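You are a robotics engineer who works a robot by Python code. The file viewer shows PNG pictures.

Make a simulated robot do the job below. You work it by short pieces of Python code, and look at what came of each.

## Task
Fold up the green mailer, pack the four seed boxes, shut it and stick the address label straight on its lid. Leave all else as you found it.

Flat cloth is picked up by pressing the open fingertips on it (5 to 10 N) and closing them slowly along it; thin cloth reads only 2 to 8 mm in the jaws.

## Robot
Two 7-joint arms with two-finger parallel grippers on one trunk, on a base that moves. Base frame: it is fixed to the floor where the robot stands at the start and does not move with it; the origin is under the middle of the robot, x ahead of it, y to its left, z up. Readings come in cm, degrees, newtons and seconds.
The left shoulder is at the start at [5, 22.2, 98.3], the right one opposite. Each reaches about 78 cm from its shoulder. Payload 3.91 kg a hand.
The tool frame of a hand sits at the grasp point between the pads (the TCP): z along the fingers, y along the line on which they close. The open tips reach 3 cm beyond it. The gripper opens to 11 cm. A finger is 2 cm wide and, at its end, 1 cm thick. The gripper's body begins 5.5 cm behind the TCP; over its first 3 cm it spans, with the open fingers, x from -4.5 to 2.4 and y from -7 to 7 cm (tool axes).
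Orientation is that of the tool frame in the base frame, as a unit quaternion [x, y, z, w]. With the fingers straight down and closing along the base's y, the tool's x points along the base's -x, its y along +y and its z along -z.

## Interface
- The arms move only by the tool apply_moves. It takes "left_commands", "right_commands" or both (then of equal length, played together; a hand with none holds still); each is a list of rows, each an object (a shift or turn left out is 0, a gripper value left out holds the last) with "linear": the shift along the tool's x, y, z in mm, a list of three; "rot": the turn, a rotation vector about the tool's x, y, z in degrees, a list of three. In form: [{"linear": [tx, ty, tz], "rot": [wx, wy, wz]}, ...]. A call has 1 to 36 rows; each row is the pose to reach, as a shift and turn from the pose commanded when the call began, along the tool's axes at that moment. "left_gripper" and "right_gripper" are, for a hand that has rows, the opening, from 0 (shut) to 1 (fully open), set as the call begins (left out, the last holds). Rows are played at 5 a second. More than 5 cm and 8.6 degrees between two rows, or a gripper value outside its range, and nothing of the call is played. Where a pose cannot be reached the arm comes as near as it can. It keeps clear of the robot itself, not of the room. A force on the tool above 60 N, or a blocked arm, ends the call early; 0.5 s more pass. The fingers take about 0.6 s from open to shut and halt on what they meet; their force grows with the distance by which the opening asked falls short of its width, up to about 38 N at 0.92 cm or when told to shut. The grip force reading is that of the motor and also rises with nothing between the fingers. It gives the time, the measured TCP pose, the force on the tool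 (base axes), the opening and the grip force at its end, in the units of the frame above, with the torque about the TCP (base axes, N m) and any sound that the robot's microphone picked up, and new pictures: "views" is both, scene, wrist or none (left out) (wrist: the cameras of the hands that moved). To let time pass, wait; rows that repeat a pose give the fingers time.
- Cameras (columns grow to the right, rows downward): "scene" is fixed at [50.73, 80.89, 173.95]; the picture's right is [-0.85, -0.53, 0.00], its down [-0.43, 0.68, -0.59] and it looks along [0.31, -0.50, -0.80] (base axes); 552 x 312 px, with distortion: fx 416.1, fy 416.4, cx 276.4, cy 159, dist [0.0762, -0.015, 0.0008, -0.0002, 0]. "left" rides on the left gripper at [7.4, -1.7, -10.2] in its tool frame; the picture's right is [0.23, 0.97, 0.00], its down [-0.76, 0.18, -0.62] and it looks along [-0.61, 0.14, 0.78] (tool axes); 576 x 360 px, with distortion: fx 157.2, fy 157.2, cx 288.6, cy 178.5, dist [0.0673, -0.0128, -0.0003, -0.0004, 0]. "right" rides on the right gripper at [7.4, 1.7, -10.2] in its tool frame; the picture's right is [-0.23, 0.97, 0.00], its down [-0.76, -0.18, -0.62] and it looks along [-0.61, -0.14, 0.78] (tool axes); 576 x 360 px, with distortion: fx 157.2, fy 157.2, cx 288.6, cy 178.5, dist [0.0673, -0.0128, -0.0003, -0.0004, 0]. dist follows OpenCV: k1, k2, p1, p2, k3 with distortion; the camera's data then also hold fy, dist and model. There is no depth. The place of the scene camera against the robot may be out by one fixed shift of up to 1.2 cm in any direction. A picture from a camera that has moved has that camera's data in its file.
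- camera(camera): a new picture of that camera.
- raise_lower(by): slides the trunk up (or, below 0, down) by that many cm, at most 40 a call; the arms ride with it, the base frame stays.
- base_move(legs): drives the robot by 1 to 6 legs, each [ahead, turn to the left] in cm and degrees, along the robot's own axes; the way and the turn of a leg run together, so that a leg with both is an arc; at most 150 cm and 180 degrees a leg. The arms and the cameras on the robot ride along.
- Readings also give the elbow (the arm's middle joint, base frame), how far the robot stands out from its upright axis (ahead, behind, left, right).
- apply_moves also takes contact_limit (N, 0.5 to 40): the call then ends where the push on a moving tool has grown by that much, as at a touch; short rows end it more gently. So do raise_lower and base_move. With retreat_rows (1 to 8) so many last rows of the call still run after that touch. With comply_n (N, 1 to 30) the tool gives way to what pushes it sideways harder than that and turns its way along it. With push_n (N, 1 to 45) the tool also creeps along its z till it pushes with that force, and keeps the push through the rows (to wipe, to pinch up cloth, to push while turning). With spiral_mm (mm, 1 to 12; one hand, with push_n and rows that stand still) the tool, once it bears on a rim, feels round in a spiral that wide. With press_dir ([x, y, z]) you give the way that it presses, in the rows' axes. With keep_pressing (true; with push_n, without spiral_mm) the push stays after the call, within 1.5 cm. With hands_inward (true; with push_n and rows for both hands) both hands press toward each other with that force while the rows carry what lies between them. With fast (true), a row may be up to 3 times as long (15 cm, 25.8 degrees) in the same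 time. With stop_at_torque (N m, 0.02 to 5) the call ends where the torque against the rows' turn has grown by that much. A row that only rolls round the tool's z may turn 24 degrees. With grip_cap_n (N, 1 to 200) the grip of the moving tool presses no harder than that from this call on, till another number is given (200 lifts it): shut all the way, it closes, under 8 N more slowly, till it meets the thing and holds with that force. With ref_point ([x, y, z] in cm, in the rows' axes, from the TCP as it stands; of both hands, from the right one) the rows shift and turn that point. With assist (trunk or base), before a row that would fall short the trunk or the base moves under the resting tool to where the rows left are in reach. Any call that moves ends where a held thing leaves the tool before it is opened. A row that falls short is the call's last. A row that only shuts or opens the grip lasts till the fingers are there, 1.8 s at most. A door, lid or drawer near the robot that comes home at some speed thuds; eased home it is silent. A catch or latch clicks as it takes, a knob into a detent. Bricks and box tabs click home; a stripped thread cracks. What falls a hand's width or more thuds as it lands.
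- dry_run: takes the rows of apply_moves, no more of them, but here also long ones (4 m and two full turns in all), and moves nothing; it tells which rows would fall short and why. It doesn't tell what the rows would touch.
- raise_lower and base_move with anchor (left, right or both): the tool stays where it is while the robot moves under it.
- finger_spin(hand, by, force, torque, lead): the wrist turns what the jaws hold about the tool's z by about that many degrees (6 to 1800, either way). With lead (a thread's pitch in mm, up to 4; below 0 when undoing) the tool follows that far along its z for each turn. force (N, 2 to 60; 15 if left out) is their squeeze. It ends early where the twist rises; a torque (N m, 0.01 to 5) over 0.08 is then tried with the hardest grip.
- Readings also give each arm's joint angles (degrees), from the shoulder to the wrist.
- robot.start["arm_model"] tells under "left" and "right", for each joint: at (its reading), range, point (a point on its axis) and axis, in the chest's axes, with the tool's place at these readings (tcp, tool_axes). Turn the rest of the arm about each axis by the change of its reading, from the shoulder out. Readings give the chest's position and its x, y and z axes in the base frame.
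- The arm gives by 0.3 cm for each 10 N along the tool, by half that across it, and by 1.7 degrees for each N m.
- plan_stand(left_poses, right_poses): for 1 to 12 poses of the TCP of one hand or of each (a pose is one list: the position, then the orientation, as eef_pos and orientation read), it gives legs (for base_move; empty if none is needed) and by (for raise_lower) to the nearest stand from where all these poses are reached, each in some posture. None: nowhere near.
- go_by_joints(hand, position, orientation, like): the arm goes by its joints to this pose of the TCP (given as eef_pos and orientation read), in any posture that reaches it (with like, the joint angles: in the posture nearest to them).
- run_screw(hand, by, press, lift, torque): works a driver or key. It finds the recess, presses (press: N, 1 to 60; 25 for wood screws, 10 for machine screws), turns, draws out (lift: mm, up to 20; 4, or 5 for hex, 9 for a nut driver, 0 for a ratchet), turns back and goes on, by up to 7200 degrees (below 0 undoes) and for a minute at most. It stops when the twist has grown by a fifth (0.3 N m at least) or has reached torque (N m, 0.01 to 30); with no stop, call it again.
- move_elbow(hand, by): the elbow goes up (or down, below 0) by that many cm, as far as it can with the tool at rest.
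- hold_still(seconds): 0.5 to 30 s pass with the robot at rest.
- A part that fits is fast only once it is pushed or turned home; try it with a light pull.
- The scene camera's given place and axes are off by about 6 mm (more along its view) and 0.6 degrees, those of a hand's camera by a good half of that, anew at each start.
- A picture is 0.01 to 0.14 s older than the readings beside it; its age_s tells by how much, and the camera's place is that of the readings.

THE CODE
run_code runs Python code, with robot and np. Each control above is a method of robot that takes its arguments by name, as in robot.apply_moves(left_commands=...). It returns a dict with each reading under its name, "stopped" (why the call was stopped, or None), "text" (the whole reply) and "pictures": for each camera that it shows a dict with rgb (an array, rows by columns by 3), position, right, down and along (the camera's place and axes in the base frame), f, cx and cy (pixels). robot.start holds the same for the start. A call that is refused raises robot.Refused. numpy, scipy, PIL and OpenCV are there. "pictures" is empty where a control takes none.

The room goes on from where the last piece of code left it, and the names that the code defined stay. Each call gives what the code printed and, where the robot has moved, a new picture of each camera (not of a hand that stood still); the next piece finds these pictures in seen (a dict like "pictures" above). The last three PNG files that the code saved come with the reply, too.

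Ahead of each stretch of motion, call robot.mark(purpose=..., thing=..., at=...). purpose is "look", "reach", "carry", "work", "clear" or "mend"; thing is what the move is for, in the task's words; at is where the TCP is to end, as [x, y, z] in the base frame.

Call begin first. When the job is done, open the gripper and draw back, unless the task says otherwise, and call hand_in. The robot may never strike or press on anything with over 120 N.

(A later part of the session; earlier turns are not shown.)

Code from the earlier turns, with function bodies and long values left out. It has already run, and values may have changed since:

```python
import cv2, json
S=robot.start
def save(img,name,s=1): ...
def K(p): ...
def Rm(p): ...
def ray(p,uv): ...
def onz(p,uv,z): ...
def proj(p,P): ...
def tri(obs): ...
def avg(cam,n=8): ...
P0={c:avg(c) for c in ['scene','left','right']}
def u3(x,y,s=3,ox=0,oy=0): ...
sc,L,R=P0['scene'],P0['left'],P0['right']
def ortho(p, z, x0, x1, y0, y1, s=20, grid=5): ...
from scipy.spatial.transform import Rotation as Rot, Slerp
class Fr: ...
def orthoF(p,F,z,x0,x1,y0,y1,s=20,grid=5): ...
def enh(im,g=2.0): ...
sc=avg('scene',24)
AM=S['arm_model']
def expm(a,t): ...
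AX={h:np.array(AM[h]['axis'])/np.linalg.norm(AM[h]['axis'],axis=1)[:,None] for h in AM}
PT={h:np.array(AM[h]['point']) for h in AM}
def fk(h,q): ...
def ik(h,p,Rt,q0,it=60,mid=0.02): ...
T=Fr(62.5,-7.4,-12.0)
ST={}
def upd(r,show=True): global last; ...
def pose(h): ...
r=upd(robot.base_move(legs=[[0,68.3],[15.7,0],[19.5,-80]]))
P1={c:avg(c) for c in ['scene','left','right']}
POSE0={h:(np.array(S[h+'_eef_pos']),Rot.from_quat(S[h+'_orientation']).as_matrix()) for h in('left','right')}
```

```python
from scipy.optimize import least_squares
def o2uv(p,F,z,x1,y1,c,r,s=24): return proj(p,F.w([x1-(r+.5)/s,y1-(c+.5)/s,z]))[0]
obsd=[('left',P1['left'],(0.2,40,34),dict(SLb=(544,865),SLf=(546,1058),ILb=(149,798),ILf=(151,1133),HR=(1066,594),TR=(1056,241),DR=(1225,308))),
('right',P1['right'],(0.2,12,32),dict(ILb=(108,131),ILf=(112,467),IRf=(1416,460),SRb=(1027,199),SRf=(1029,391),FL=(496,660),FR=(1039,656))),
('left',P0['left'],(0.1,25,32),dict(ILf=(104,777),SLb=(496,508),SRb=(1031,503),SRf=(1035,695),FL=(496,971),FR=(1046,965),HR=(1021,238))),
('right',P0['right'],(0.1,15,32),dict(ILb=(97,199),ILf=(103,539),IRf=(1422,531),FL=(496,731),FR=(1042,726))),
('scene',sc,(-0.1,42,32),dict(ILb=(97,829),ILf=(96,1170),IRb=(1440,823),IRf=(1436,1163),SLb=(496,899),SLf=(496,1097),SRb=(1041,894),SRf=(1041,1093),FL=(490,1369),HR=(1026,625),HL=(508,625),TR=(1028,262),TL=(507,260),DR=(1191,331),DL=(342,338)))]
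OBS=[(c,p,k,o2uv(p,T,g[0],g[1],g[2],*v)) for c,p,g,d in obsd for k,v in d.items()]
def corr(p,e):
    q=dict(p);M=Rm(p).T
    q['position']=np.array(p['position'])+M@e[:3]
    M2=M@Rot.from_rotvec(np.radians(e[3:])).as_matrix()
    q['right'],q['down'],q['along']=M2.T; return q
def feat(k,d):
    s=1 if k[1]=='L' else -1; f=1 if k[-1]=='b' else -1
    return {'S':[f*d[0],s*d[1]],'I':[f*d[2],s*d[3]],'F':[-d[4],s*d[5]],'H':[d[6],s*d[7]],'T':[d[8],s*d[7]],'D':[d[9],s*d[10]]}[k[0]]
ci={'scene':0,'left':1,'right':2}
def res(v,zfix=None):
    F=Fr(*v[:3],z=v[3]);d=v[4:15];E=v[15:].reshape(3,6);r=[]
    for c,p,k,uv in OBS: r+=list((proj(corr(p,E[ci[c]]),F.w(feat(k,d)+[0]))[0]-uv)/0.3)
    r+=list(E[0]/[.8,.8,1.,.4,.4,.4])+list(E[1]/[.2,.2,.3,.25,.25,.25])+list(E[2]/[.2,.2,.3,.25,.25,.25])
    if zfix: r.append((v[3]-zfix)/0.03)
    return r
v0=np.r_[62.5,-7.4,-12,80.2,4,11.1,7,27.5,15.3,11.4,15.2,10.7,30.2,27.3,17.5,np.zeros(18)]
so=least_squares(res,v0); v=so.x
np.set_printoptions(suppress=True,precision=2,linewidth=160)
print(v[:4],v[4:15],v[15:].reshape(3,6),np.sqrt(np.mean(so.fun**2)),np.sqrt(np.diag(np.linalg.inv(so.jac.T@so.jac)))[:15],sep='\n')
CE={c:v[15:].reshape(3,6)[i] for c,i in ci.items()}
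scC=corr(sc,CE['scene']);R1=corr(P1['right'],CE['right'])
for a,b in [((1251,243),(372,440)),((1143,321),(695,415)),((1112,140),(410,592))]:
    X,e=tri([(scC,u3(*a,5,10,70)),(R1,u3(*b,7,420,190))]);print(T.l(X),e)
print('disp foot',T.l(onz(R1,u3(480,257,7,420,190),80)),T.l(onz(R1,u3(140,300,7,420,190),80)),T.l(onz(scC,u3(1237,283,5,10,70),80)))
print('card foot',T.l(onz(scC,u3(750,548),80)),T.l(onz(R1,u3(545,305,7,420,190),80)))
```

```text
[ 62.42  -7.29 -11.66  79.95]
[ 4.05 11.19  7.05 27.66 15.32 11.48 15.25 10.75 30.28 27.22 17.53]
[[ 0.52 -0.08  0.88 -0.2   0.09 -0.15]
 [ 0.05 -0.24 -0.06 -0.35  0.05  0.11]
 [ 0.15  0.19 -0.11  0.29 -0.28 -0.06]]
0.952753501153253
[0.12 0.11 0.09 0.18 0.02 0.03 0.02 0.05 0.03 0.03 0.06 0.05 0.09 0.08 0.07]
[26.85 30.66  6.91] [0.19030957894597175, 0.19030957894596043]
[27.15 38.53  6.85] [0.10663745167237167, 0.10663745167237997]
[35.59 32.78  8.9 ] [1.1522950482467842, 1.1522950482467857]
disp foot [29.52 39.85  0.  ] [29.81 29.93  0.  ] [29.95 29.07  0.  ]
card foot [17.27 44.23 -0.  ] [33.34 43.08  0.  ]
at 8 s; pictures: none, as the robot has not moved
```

```python
from scipy.interpolate import PchipInterpolator
def Rx(a): return Rot.from_euler('x',a,degrees=True).as_matrix()
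def Ry(a): return Rot.from_euler('y',a,degrees=True).as_matrix()
def Rz(a): return Rot.from_euler('z',a,degrees=True).as_matrix()
DOWN=np.diag([-1.,1,-1])
def ori(pitch=0,roll=0,yaw=0,spin=0):
    # pitch>0: tips point ahead (+x); roll>0: tips point left (+y); yaw about vertical; spin about the hand's own axis first
    return Rz(yaw)@Rx(roll)@Ry(-pitch)@Rz(spin)@DOWN
def W(F,tip,Rl,off=(0,0,3)):
    Rw=F.R@Rl; return (F.w(tip)-Rw@np.array(off,float),Rw)
def path(h,wps,v=3.0,w=6.5,n=None,start=None,ease=True,smooth=True):
    ps=[start or pose(h)]+list(wps)
    d=[max(np.linalg.norm(b[0]-a[0])/v,np.degrees(Rot.from_matrix(b[1]@a[1].T).magnitude())/w,1e-3) for a,b in zip(ps,ps[1:])]
    s=np.r_[0,np.cumsum(d)]
    n=n or max(1,int(np.ceil(s[-1]*(1.2 if ease else 1))))
    u=np.arange(1,n+1)/n
    if ease: u=0.65*u+0.35*(u*u*(3-2*u))
    u=np.clip(u*s[-1],0,s[-1])
    Pp=np.array([p[0] for p in ps])
    Q=PchipInterpolator(s,Pp)(u) if smooth and len(ps)>2 else np.stack([np.interp(u,s,Pp[:,i]) for i in range(3)],1)
    Rs=Slerp(s,Rot.from_matrix([p[1] for p in ps]))(u).as_matrix()
    return list(zip(Q,Rs))
def rows(h,tr,base=None):
    p0,R0=base or pose(h)
    return [dict(linear=(R0.T@(p-p0)*10).round(3).tolist(),rot=np.degrees(Rot.from_matrix(R0.T@Rr).as_rotvec()).round(3).tolist()) for p,Rr in tr]
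def cmds(l,r):
    n=max(len(l or []),len(r or []));k={}
    if l: k['left_commands']=rows('left',l+[l[-1]]*(n-len(l)))
    if r: k['right_commands']=rows('right',r+[r[-1]]*(n-len(r)))
    return k
def dry(l=None,r=None):
    o=robot.dry_run(**cmds(l,r)); print('dry:',o['text'][:700]); return o
LOG=[]
def go(l=None,r=None,lg=None,rg=None,show=True,**kw):
    k=cmds(l,r)
    if lg is not None:k['left_gripper']=min(1,lg/11)
    if rg is not None:k['right_gripper']=min(1,rg/11)
    o=upd(robot.apply_moves(**k,**kw),show); LOG.append({a:b for a,b in o.items() if a!='pictures'}); return o
def tipl(h,F): p,Rr=pose(h); return F.l(p+3*Rr[:,2])
def force(h,F=None): return (F or T).R.T@np.array(ST[h+'_wrist_force'])
def snap(c,n=4): return corr(avg(c,n),CE[c])
def chk_ik(h,tr,dz=0,every=3):
    c=np.array(ST['chest position'])+[0,0,dz];A=np.array(ST['chest axes']);q=ST[h+'_joint angles']
    for i,(p,Rr) in enumerate(tr):
        q,e,er,pt=ik(h,A@(p-c),A@Rr,q,it=30)
        if i%every==0 or i==len(tr)-1 or e>.2 or er>1: print(i,np.round(q),'err %.1f %.1f'%(e,er),'elbow',T.l(A.T@pt[3]+c).round(0))
def hand_boxes(h,w):
    sy=-1.7 if h=='left' else 1.7
    b=[('body',(-4.5,2.4),(-7,7),(-8.5,-5.5)),('up',(-6,2.8),(-5,5),(-14,-8.5)),('cam',(2.4,9.5),(sy-2.2,sy+2.2),(-13.5,-9)),('wrist',(-4,4),(-4,4),(-23,-14))]
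    for s in(1,-1):
        b+=[('tip',(-1,1),tuple(sorted((s*w/2,s*(w/2+1)))),(1,3)),('fin',(-1.1,1.1),tuple(sorted((s*w/2,s*(w/2+1.6)))),(-5.5,1))]
    return b
def draw_hand(im,p,h,ps,w,s,col=(255,0,0),o=(0,0)):
    for nm,xs,ys,zs in hand_boxes(h,w):
        C=np.array([[x,y,z] for x in xs for y in ys for z in zs]); uv=(proj(p,C@ps[1].T+ps[0])-o+.5)*s-.5
        for i in range(8):
            for j in(1,2,4):
                if not i&j and uv[[i,i|j]].min()>-5000: cv2.line(im,tuple(uv[i].astype(int).tolist()),tuple(uv[i|j].astype(int).tolist()),col,1,cv2.LINE_AA)
robot.mark(purpose='reach',thing='green mailer',at=T.w([0,-7.5,3]).tolist())
r=upd(robot.raise_lower(by=16,anchor='both'))
print(r['left_joint angles'],r['right_joint angles'],r['chest position'])
s_=snap('scene');im=cv2.resize(s_['rgb'][10:210,290:552],None,fx=6,fy=6,interpolation=cv2.INTER_CUBIC)
for h in('left','right'): draw_hand(im,s_,h,pose(h),11,6,o=(290,10))
save(im,'o1.png')
```

```text
t=10.7 stop=None
 l tip [ 0.39 35.74 17.14] z [-0. -0. -1.] F [-0.4  0.5 -0.6] w 11.02 g 0.0
 r tip [-10.41   0.81  11.96] z [-0.  0. -1.] F [ 0.9 -0.4 -0.5] w 11.01 g 0.0
[90.6, 42.0, -82.3, 100.0, 91.9, -98.0, 58.2] [75.7, 51.1, -74.7, 123.1, -95.3, 98.3, -109.6] [22.32, 22.31, 114.5]
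at 11 s; pictures: scene, o1.png
```

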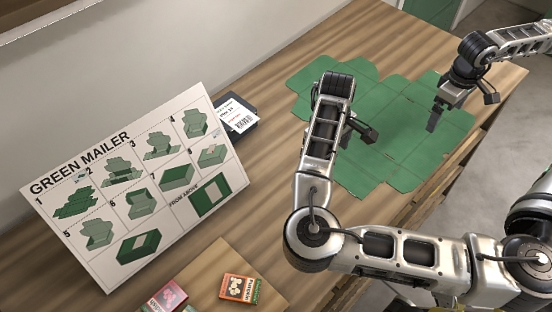

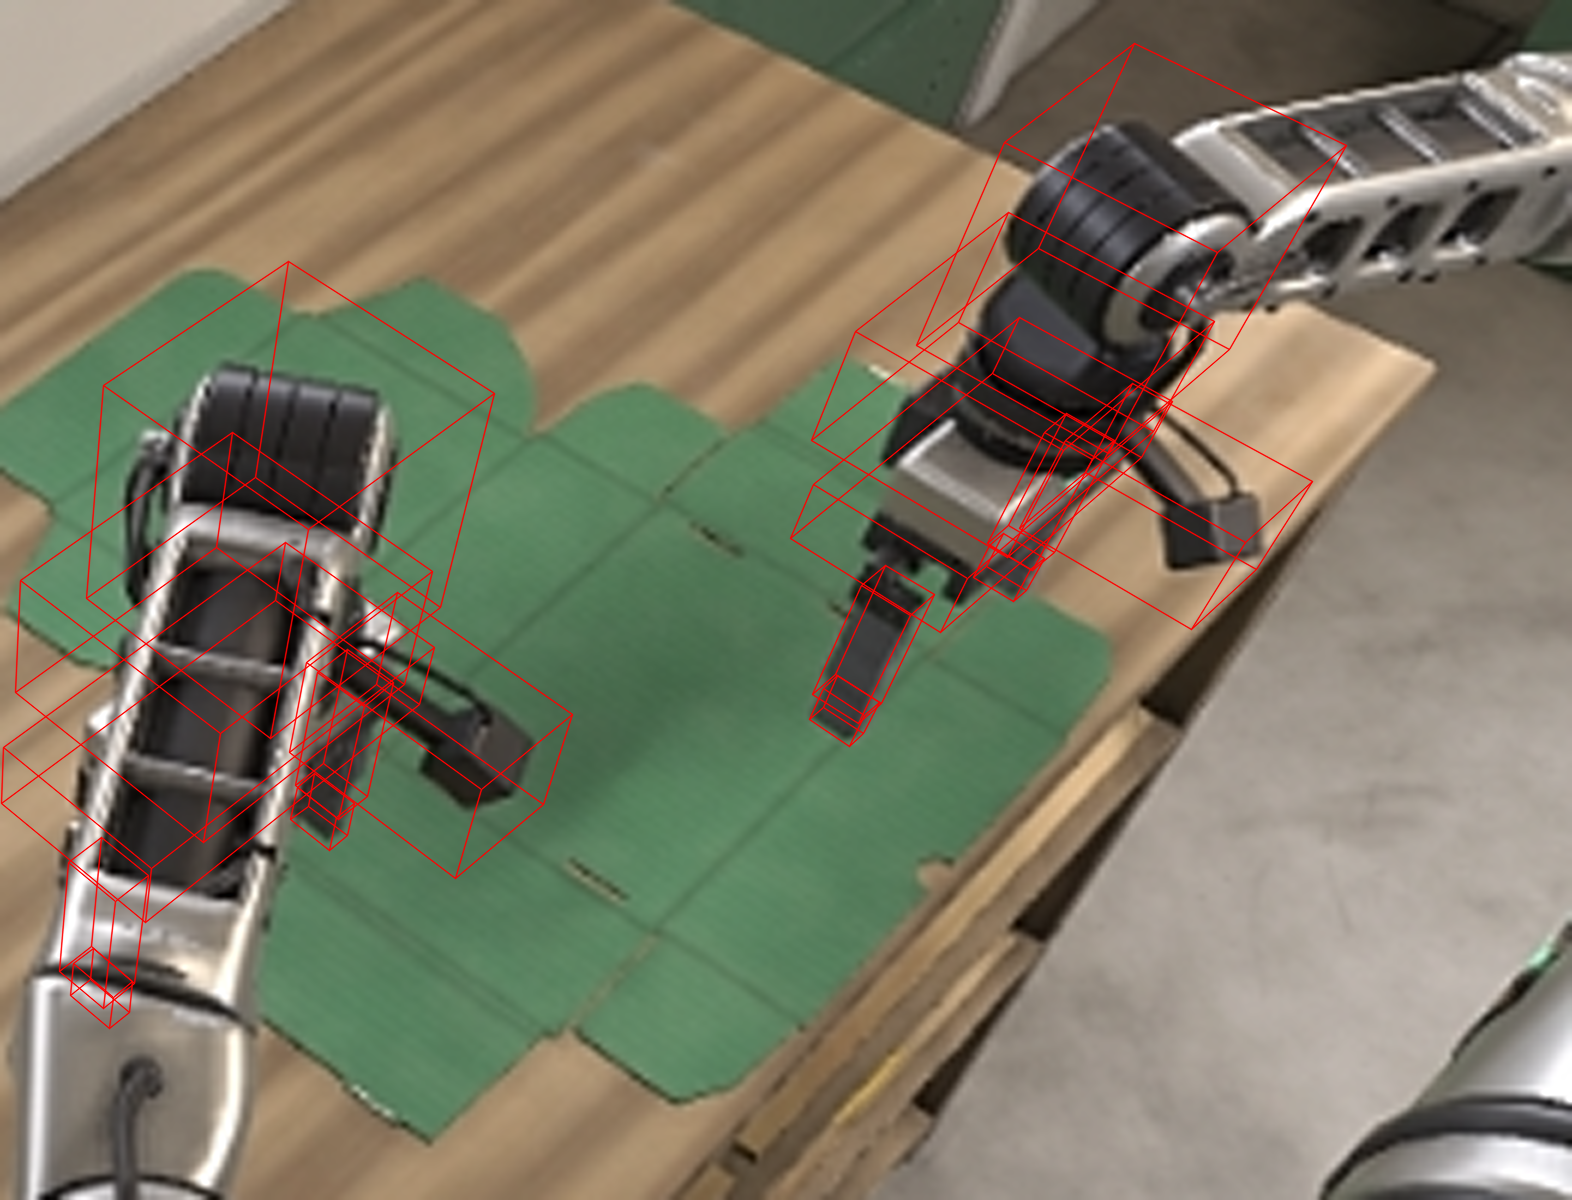

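```python
Bf=Fr(62.42,-7.29,-11.66,z=79.7)
tg=T.w([-6,16,0]); B1=Fr(tg[0],tg[1],-11.66,z=79.7)
Rh=ori(pitch=12)
tr_r=path('right',[W(Bf,[0,-6.5,4],Rh),W(Bf,[0.3,-7.3,1.2],Rh)])
Rl=ori(pitch=22,roll=-12)
tr_l=path('left',[W(B1,[-19,10,4],Rl)])
print(len(tr_r),len(tr_l))
chk_ik('right',tr_r);chk_ik('left',tr_l)
dry(tr_l,tr_r)
# whole front wall sequence as long rows
l=[W(B1,[-19,10,4],Rl)]*2+[W(B1,p,Rl) for p in([-15.6,9,-2.5],[-14,9,2],[-10,9,4.5],[-6,9,4.5])]
r_=[W(Bf,[0.3,-7.3,1.2],Rh)]+[W(B1,[0.3,-7.3,0.5],Rh)]*5
dry(l,r_)
```

```text
8 13
0 [  76.   52.  -76.  120.  -97.   96. -114.] err 0.0 0.0 elbow [-24. -25.  30.]
3 [  74.   54.  -79.  110. -105.   87. -127.] err 0.0 0.0 elbow [-24. -26.  30.]
6 [  69.   56.  -83.  105. -113.   75. -132.] err 0.0 0.0 elbow [-26. -26.  28.]
7 [  68.   55.  -84.  103. -114.   72. -133.] err 0.0 0.0 elbow [-26. -26.  28.]
0 [ 90.  44. -83. 105.  91. -96.  62.] err 0.0 0.0 elbow [-15.  60.  35.]
3 [ 87.  47. -85. 123.  85. -89.  77.] err 0.0 0.0 elbow [-17.  62.  34.]
6 [ 82.  46. -91. 140.  69. -85.  97.] err 0.0 0.0 elbow [-17.  62.  31.]
7 [ 79.  44. -93. 144.  62. -86. 105.] err 0.2 0.5 elbow [-16.  61.  30.]
8 [ 74.  39. -94. 144.  57. -90. 109.] err 1.3 3.0 elbow [-15.  58.  28.]
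9 [ 69.  33. -94. 144.  51. -95. 114.] err 2.1 4.7 elbow [-14.  56.  25.]
10 [  63.   28.  -96.  144.   43. -101.  118.] err 2.7 5.7 elbow [-15.  53.  22.]
11 [  57.   23. -100.  144.   35. -107.  122.] err 3.0 6.0 elbow [-15.  51.  19.]
12 [  51.   19. -103.  144.   26. -112.  123.] err 3.0 5.9 elbow [-17.  49.  16.]
dry: left hand would fall short: row 8, 9, 10, 11, 12, 13 (row 8: joint 4 at its end (1 is at the shoulder); short by 0.5 cm and 0.0 degrees; no clear posture reaches the last pose from here; it does with the base -10.0 cm ahead and 0.0 to the left; it does with the tool turned by [6.0, 29.0, -6.0] degrees about the base axes; with assist the robot looks for a place from which the rows are in reach)
dry: left hand would fall short: row 1, 2, 3, 4 (row 1: joint 4 at its end (1 is at the shoulder); short by 11.9 cm and 9.0 degrees; another posture of the arm reaches the last pose; with assist the robot looks for a place from which the rows are in reach)
at 11 s; pictures: scene
```

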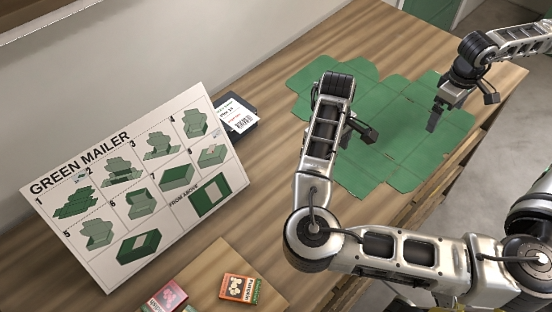

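```python
tg=T.w([-3.8,15.5,0]); B1=Fr(tg[0],tg[1],-11.66,z=79.7)
Rl=ori(pitch=15,roll=-4)
tr_l=path('left',[W(B1,[-13,11,7],ori(pitch=10,roll=-2)),W(B1,[-17.3,9,2.2],Rl)])
tr_r=path('right',[W(Bf,[0,-6.5,4],Rh),W(Bf,[0.3,-7.3,1.2],Rh)],n=len(tr_l))
print(len(tr_l))
dry(tr_l,tr_r)
l=tr_l+[tr_l[-1]]*4+[W(B1,p,Rl) for p in([-16.5,9,0],[-15.8,9,-2.3],[-15.3,9,0],[-14,9,2],[-12,9,3.5],[-10,9,4.5],[-8,9,4.8],[-6,9,4.5])]
r_=tr_r+path('right',[W(B1,[0.3,-7.3,0.5],Rh)],start=tr_r[-1],n=4)+[W(B1,[0.3,-7.3,0.5],Rh)]*8
dry(l,r_); chk_ik('left',l)
```

```text
12
dry: every row is in reach
dry: every row is in reach
0 [ 91.  43. -83. 105.  92. -97.  63.] err 0.0 0.0 elbow [-15.  60.  35.]
3 [ 89.  42. -86. 120.  87. -92.  79.] err 0.0 0.0 elbow [-15.  60.  34.]
6 [ 85.  37. -93. 133.  75. -89. 100.] err 0.0 0.0 elbow [-14.  57.  32.]
9 [  78.   27. -102.  139.   58.  -90.  118.] err 0.0 0.0 elbow [-12.  53.  28.]
12 [  73.   22. -108.  140.   46.  -93.  125.] err 0.0 0.0 elbow [-12.  51.  25.]
15 [  72.   22. -108.  140.   46.  -93.  125.] err 0.0 0.0 elbow [-12.  51.  25.]
18 [  70.   24. -109.  135.   43.  -89.  120.] err 0.0 0.0 elbow [-13.  52.  25.]
21 [  78.   28. -101.  132.   56.  -87.  110.] err 0.0 0.0 elbow [-12.  54.  28.]
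23 [ 79.  30. -99. 125.  58. -83. 103.] err 0.0 0.0 elbow [-12.  54.  29.]
at 11 s; pictures: scene
```

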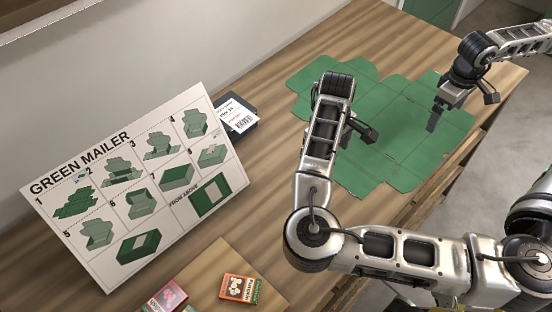

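```python
robot.mark(purpose='reach',thing='green mailer',at=W(Bf,[0.3,-7.3,0.45],Rh)[0].tolist())
go(tr_l,tr_r,lg=0.6,rg=4.5)
p,Rr=pose('right')
go(r=[(p-[0,0,0.1*i],Rr) for i in range(1,15)],contact_limit=4)
print(tipl('right',Bf),ST['right_wrist_torque'])
```

```text
t=13.5 stop=None
 l tip [-21.02  24.18   2.09] z [ 0.26 -0.07 -0.96] F [ 0.3 -0.  -0.2] w 0.64 g 0.0
 r tip [ 0.31 -7.25  1.02] z [ 0.21 -0.   -0.98] F [-0.5 -0.2 -0.1] w 4.47 g 0.1
  {"left joints allow a turn about the tool's z of": [250.0, -70.0], "right joints allow a turn about the tool's z of": [340.0, -40.0]}
t=15.7 stop=stopped in row 9 (right hand): the force on the tool changed by as much as was asked; the commanded pose now lies on the row's line, as far along as the tool got
 l tip [-21.02  24.21   2.08] z [ 0.26 -0.07 -0.96] F [ 0.1  0.  -0.6] w 0.64 g 0.1
 r tip [ 0.27 -7.27  0.44] z [ 0.21  0.   -0.98] F [-0.5  0.3  1.7] w 4.47 g 0.2
  {"right joints allow a turn about the tool's z of": [340.0, -40.0], 'stopped in row 9 (right hand)': "the force on the tool changed by as much as was asked; the commanded pose now lies on the row's line, as far along as the tool got"}
[ 0.33 -7.36  0.74] [0.02, 0.03, 0.01]
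at 16 s; pictures: scene, right, left
```

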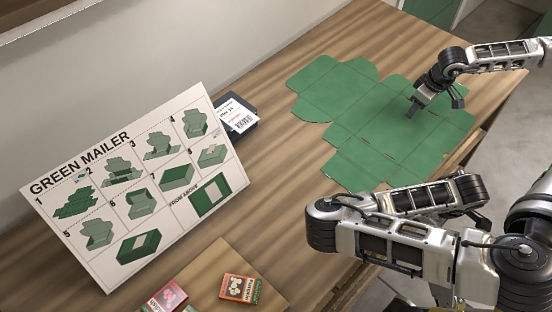

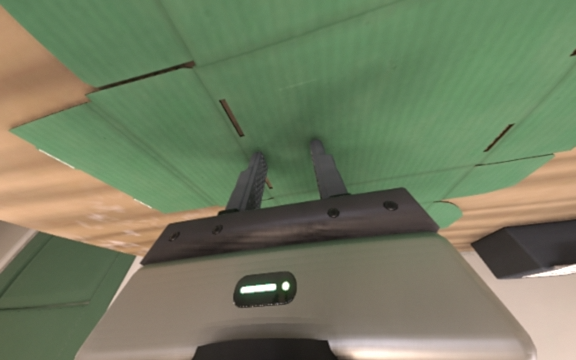

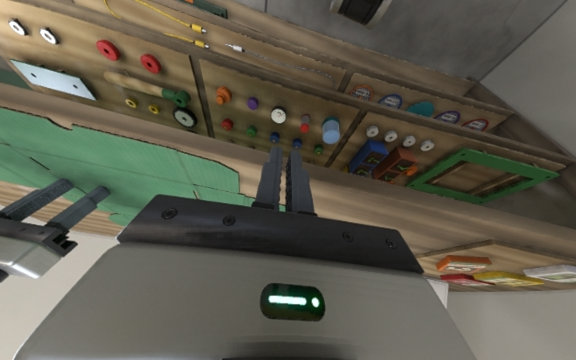

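```python
P2={c:avg(c) for c in ['left','right']}
Bf.o[2]=80.0;B1.o[2]=80.0
p,Rr=pose('right')
d=B1.o-Bf.o
robot.mark(purpose='carry',thing='green mailer',at=(p+d).tolist())
dn=(Rr.T@[0,0,-1.]).tolist()
tr=[(p,Rr)]*2+path('right',[(p+d,Rr)],n=14)
go(r=tr,push_n=8,press_dir=dn,keep_pressing=True)
print(tipl('right',B1))
P3={c:snap(c) for c in ['scene','left','right']}
save(enh(orthoF(P3['scene'],B1,0.25,-20,42,-32,32,16)),'o1.png')
save(enh(orthoF(P3['right'],B1,0.25,-20,12,-32,32,24)),'o2.png')
save(enh(orthoF(P3['left'],B1,0.25,-20,12,-32,32,24)),'o3.png')
```

```text
t=19.4 stop=None
 l tip [-21.04  24.2    2.1 ] z [ 0.26 -0.07 -0.96] F [0.2 0.8 0.3] w 0.64 g 0.0
 r tip [-3.41  8.05  0.52] z [ 0.21 -0.   -0.98] F [ 0.7 -3.3  9.5] w 4.43 g 0.0
  {'right_still pressing with': 8, "right joints allow a turn about the tool's z of": [320.0, -70.0]}
[ 0.35 -7.45  0.52]
at 19 s; pictures: scene, right, o1.png, o2.png, o3.png
```

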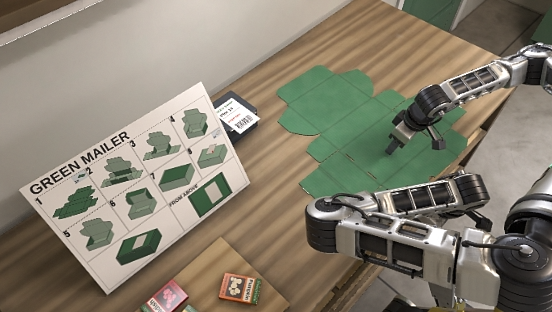

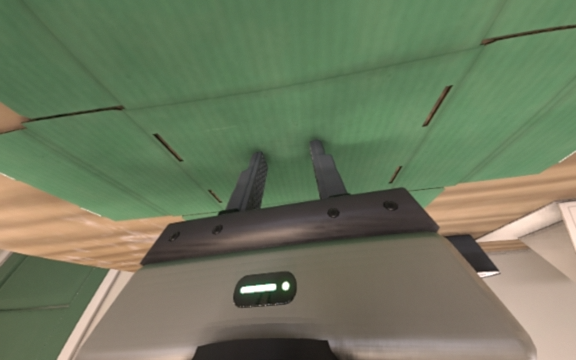

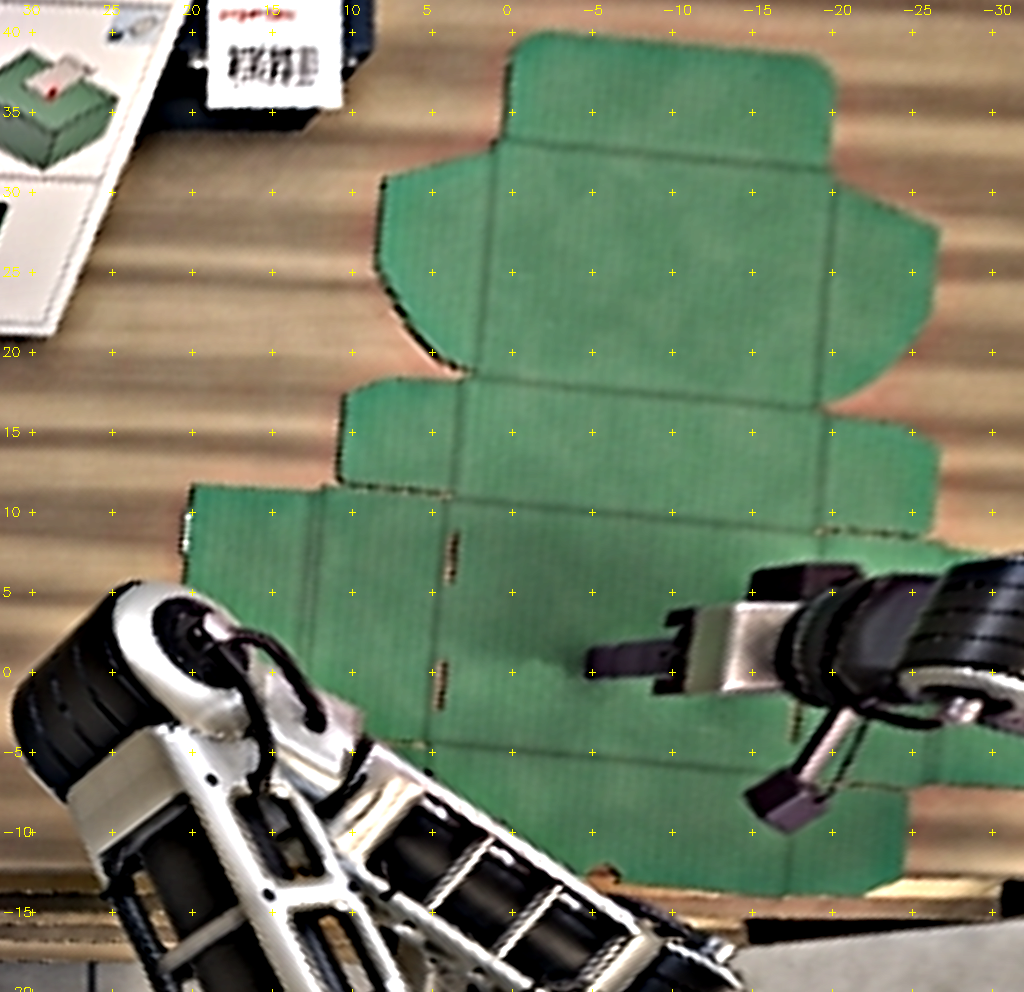

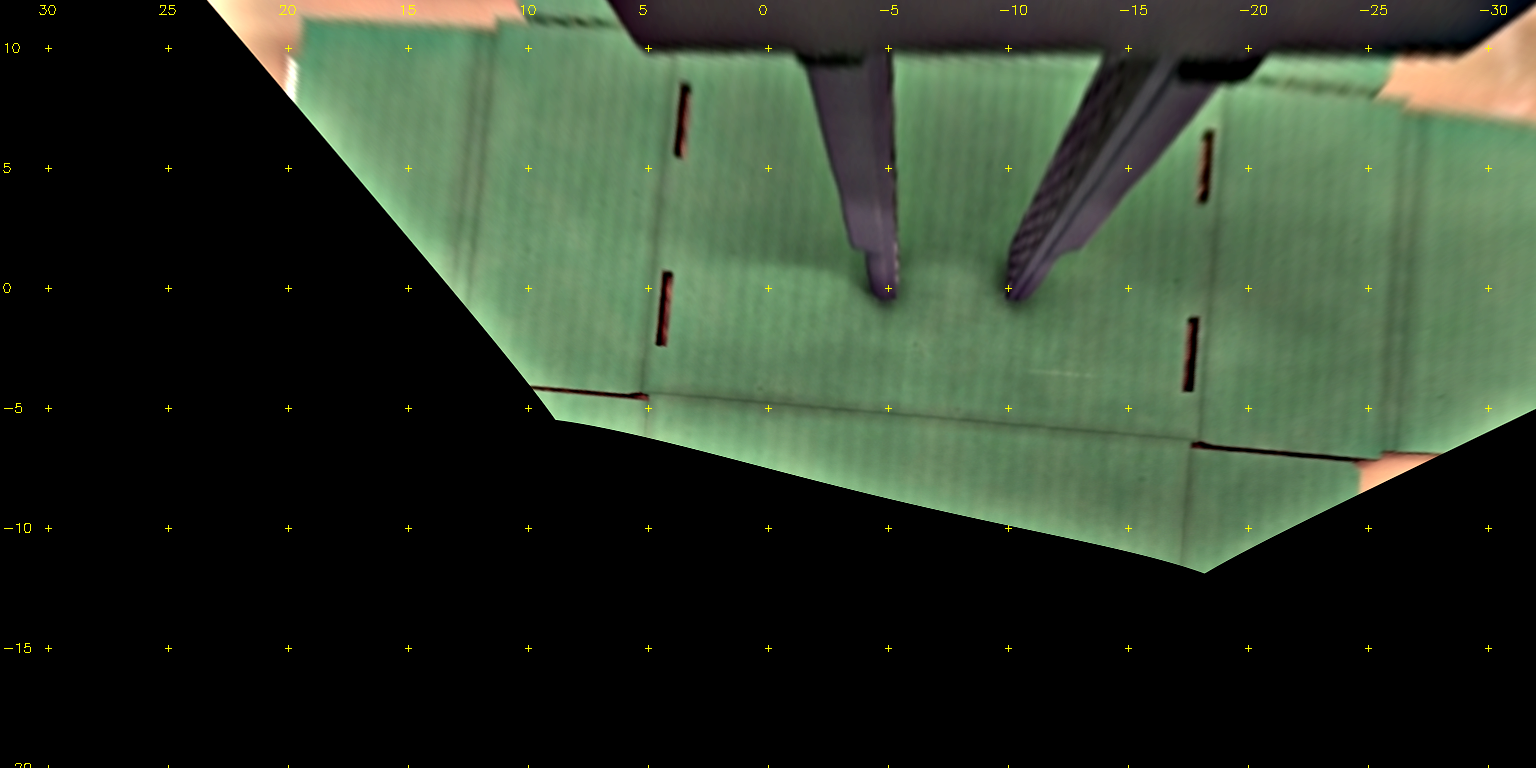

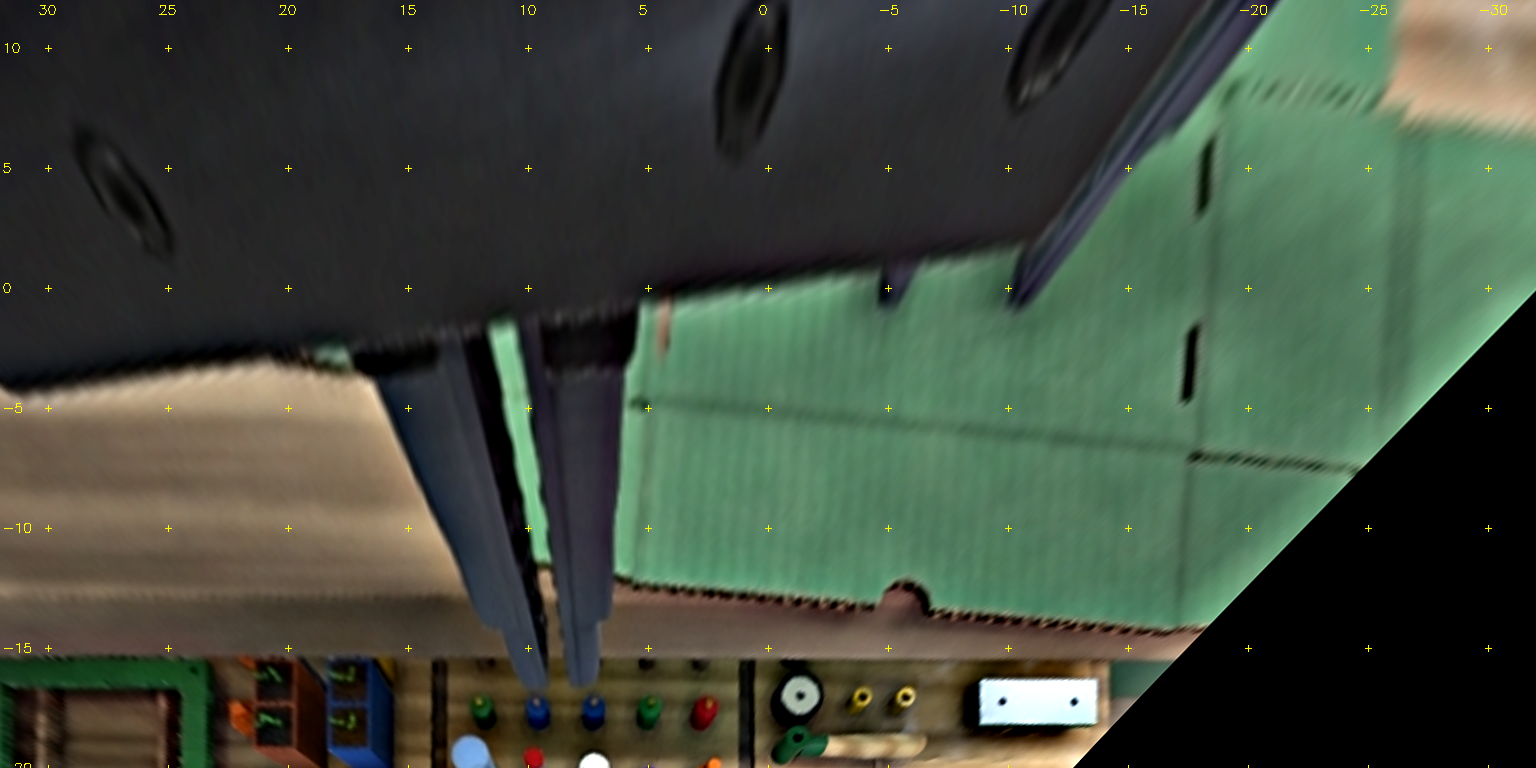

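```python
def slot_uv(p,F,k,z=0.25,half=(2.3,0.8)):
    # centre of a slot by colour in a fine top view
    c=np.array(feat(k,v[4:15]))
    im=orthoF(p,F,z,c[0]-half[0],c[0]+half[0],c[1]-half[1],c[1]+half[1],40,0).astype(float)
    g=(im[...,1]-im[...,0]); bg=np.median(g); m=np.clip((bg-g)/bg-0.3,0,None)
    rr,cc=np.indices(m.shape)
    x=c[0]+half[0]-((rr*m).sum()/m.sum()+.5)/40; y=c[1]+half[1]-((cc*m).sum()/m.sum()+.5)/40
    return proj(p,F.w([x,y,z]))[0],(x-c[0],y-c[1])
o=B1.w([2.05,-7.0,0]); B2=Fr(o[0],o[1],B1.a-4.8)
def raw(p,c):  # undo correction
    e=CE[c];q=dict(p);M=Rm(p).T@Rot.from_rotvec(np.radians(e[3:])).as_matrix().T
    q['position']=np.array(p['position'])-M@e[:3];q['right'],q['down'],q['along']=M.T;return q
OB2=[]
for c,ks in(('right',['SLb','SLf','SRb','SRf']),('left',['SRb','SRf']),('scene',['SLb','SLf'])):
    for k in ks:
        uv,dl=slot_uv(P3[c],B2,k);OB2.append((c,raw(P3[c],c),k,uv));print(c,k,np.round(dl,2))
OB1=[]
for k in ['SRf','SLb']:
    uv,dl=slot_uv(corr(P2['right'],CE['right']),Bf,k);OB1.append(('right',P2['right'],k,uv));print(k,np.round(dl,2))
def res2(x,zfix=None):
    vv=x[:33];r=res(vv,zfix);d=vv[4:15];E=vv[15:].reshape(3,6)
    for F,ob in((Fr(*vv[:3],z=vv[3]-0.06),OB1),(Fr(*x[33:36],z=vv[3]-0.06),OB2)):
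        for c,p,k,uv in ob: r+=list((proj(corr(p,E[ci[c]]),F.w(feat(k,d)+[0]))[0]-uv)/(0.4 if c=='scene' else 0.8))
    return r
for zf in(None,80.27):
    so=least_squares(res2,np.r_[v,B2.o[:2],B2.a],args=(zf,));x=so.x
    print(x[:4],x[4:15],x[15:33].reshape(3,6),x[33:],np.sqrt(np.mean(so.fun**2)),np.sqrt(np.diag(np.linalg.inv(so.jac.T@so.jac)))[3],sep='\n')
save(P3['left']['rgb'][110:230,220:360],'o1.png',8)
save(P3['right']['rgb'][110:230,210:370],'o2.png',8)
print([T.l(onz(P3['left'],(355,22),z)) for z in(0,10,20)])
```

```text
right SLb [-0.16 -0.28]
right SLf [ 0.18 -0.17]
right SRb [-0.15  0.26]
right SRf [0.15 0.22]
left SRb [-0.9   0.18]
left SRf [-0.1   0.13]
scene SLb [0.   0.02]
scene SLf [0.36 0.06]
SRf [-0.05  0.47]
SLb [-0.17  0.15]
[ 62.07  -7.36 -11.33  80.04]
[ 4.01 11.22  7.04 27.66 15.32 11.48 15.25 10.75 30.29 27.22 17.54]
[[ 1.15  0.11  0.61 -0.22 -0.03 -0.42]
 [ 0.01 -0.58 -0.41 -0.28  0.18 -0.17]
 [-0.3   0.08 -0.3   0.39  0.05 -0.26]]
[ 62.47   0.96 -16.25]
1.180234073001052
0.14470809467876328
[ 62.08  -7.39 -11.33  80.26]
[ 4.01 11.21  7.03 27.64 15.31 11.47 15.25 10.75 30.27 27.21 17.54]
[[ 1.19 -0.02  0.53 -0.2  -0.04 -0.42]
 [-0.04 -0.46 -0.55 -0.29  0.17 -0.18]
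 [-0.32  0.25 -0.44  0.41  0.05 -0.26]]
[ 62.45   0.94 -16.29]
1.1839274896688572
0.029375473062303776
[array([-20.92,  41.43, -80.  ]), array([-22.11,  39.48, -70.  ]), array([-23.31,  37.53, -60.  ])]
at 19 s; pictures: o1.png, o2.png
```

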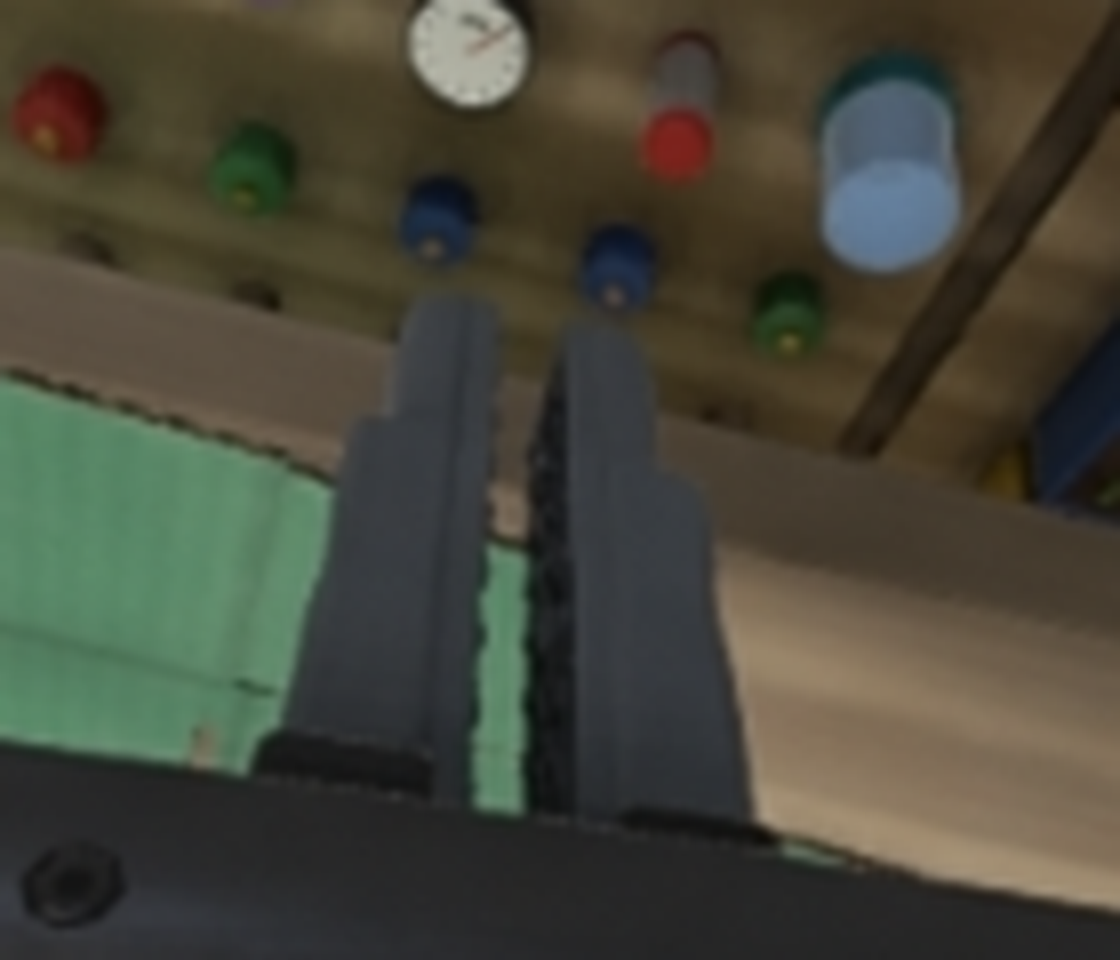

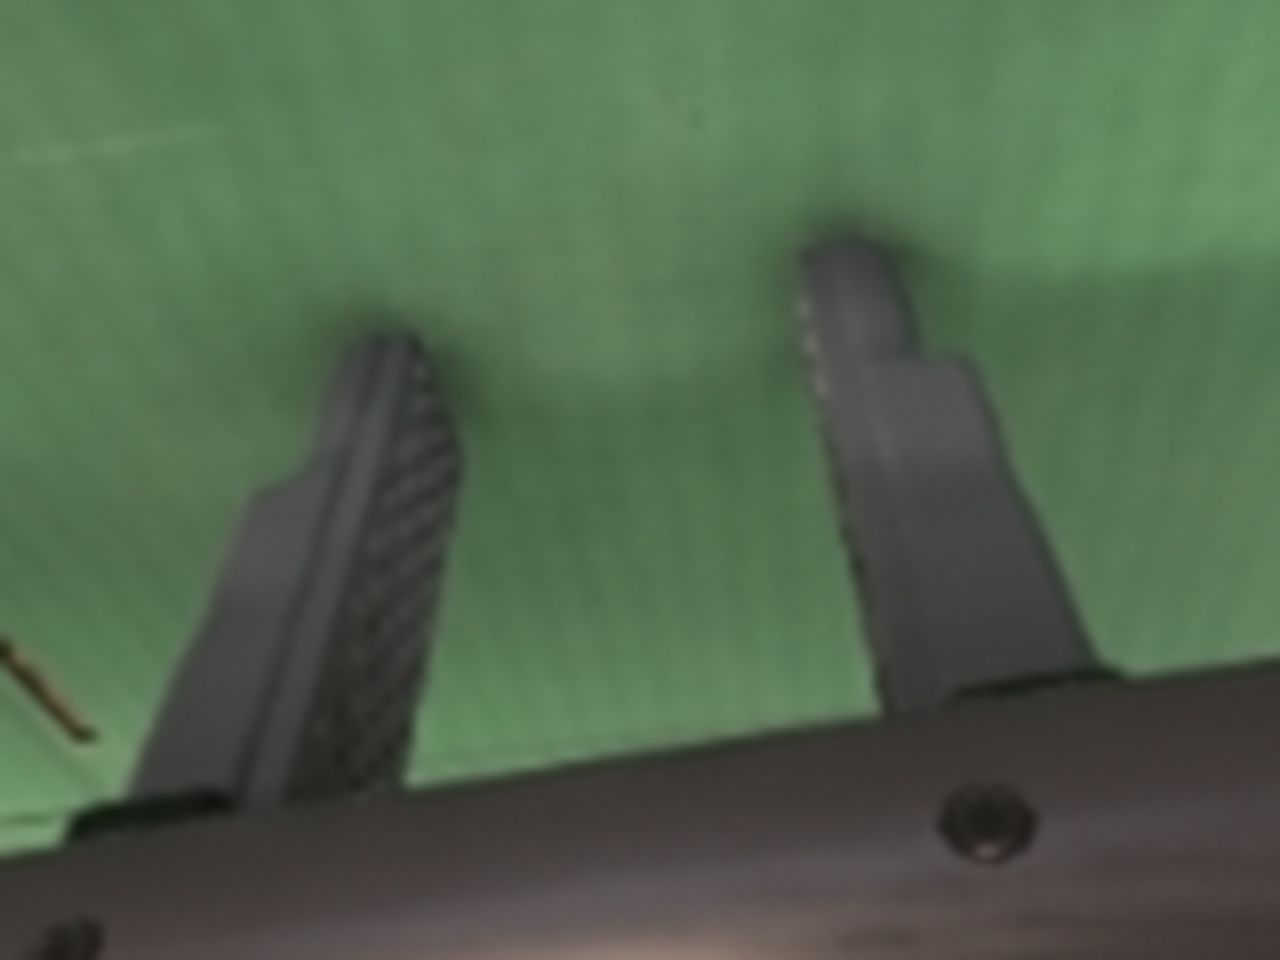

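```python
FT={'left':[((1,-5.5,3),(673,404)),((-1,-5.5,3),(675,458)),((1,5.5,3),(1024,485)),((-1,5.5,3),(1004,528))],
'right':[((1,-5.5,3),(692,476)),((-1,-5.5,3),(715,520)),((1,5.5,3),(1042,402)),((-1,5.5,3),(1040,460))]}
OB2=[o for o in OB2 if not(o[0]=='left' and o[2]=='SRb')]
def res3(x,zfix=None):
    r=res2(x[:36],zfix);E=x[15:33].reshape(3,6)
    for h in FT:
        for P,uv in FT[h]:
            P=np.array(P,float)*[x[36],1,1]+[0,0,x[37]]
            r+=list((proj(corr(P0[h],E[ci[h]]),POSE0[h][0]+POSE0[h][1]@P)[0]-u3(*uv))/1.0)
    r.append(x[37]/0.1)
    return r
for zf in(None,80.27):
    so=least_squares(res3,np.r_[v,B2.o[:2],B2.a,1,0],args=(zf,),loss='soft_l1',f_scale=1.5);x=so.x
    print(x[:4],x[4:15],x[15:33].reshape(3,6),x[33:],np.sqrt(np.mean(so.fun**2)),np.sqrt(np.diag(np.linalg.inv(so.jac.T@so.jac)))[3],so.fun[-17:],sep='\n')
```

```text
[ 62.39  -7.01 -11.65  79.92]
[ 4.04 11.24  7.06 27.74 15.38 11.5  15.3  10.78 30.36 27.3  17.59]
[[ 0.28  0.18  0.37 -0.2   0.1  -0.16]
 [ 0.44 -0.24 -0.07 -0.31  0.    0.07]
 [ 0.28  0.04 -0.24  0.28 -0.16 -0.02]]
[ 62.82   1.4  -16.48   0.92  -0.01]
1.2572937627368879
0.10338449516713018
[ 0.34  1.43  0.24  1.59  0.42 -1.07 -0.59 -0.8   0.21  0.3   0.64  0.47 -0.06 -0.02  0.6  -0.96 -0.08]
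[ 62.35  -7.   -11.65  80.25]
[ 4.04 11.24  7.05 27.73 15.36 11.5  15.3  10.77 30.36 27.3  17.58]
[[ 0.33  0.06  0.14 -0.18  0.09 -0.16]
 [ 0.45 -0.09 -0.32 -0.32 -0.02  0.04]
 [ 0.27  0.24 -0.5   0.31 -0.15 -0.01]]
[ 62.73   1.43 -16.54   0.92  -0.23]
1.2842439931252718
0.03473866390749129
[ 0.63  1.47  0.5   1.57  0.17 -1.09 -0.82 -0.85  0.59 -0.05  0.96  0.1  -0.36 -0.27  0.33 -1.27 -2.34]
at 19 s; pictures: none, as the robot has not moved
```

```python
v=x[:33];CE={c:v[15:].reshape(3,6)[i] for c,i in ci.items()}
B2=Fr(*x[33:36]);print(T.l(B2.o))
Rw=ori(pitch=10,roll=3)
tr_r=path('right',[W(B2,tipl('right',B2)+[-0.3,-0.3,1.5],ori(pitch=12,yaw=4)),W(B2,[-11,-7.5,2.5],ori(pitch=10,roll=2,yaw=2)),W(B2,[-16.9,-8.5,1.3],Rw)],n=12)
tr_l=path('left',[W(B2,[-8,11,3.5],ori(pitch=13,yaw=2)),W(B2,[0.3,7.3,1.1],Rh)],n=12)
o=dry(tr_l,tr_r)
if 'every row' in o['text']:
    robot.mark(purpose='reach',thing='green mailer: floor and front wall',at=tr_r[-1][0].tolist())
    go(tr_l,tr_r,lg=4.5,rg=0.6)
    p,Rr=pose('left')
    go(l=[(p,Rr)]*3,push_n=12,press_dir=(Rr.T@[0,0,-1.]).tolist(),keep_pressing=True)
    print(tipl('left',B2),tipl('right',B2))
    P4={c:snap(c) for c in ['left','right']}
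    save(enh(orthoF(P4['left'],B2,0.25,-20,12,-32,32,24)),'o2.png')
    save(enh(orthoF(P4['right'],B2,0.25,-20,12,-32,32,24)),'o3.png')
```

```text
[-1.61  8.69  0.  ]
dry: every row is in reach
t=22.3 stop=None
 l tip [-0.79 15.99  1.01] z [ 0.2  -0.02 -0.98] F [-0.4  0.2  0.1] w 4.51 g 0.0
 r tip [-19.12   1.76   0.97] z [ 0.18  0.04 -0.98] F [-0.2  0.6  0.3] w 0.50 g 0.0
  {"left joints allow a turn about the tool's z of": [260.0, -140.0], "right joints allow a turn about the tool's z of": [300.0, -80.0]}
t=23.1 stop=None
 l tip [-0.69 16.07  0.42] z [ 0.21 -0.02 -0.98] F [ 0.3  0.6 13.6] w 4.52 g 0.4
 r tip [-19.02   1.59   1.04] z [ 0.18  0.04 -0.98] F [-0.6  0.3  0.2] w 0.50 g 0.1
  {'left_mean force': [-0.05, 0.14, 4.73], 'left_still pressing with': 12, 'right_mean force': [-0.07, 0.07, 0.22], "left joints allow a turn about the tool's z of": [260.0, -130.0]}
[0.33 7.44 0.42] [-16.8   -8.45   1.04]
at 23 s; pictures: scene, right, left, o2.png, o3.png
```

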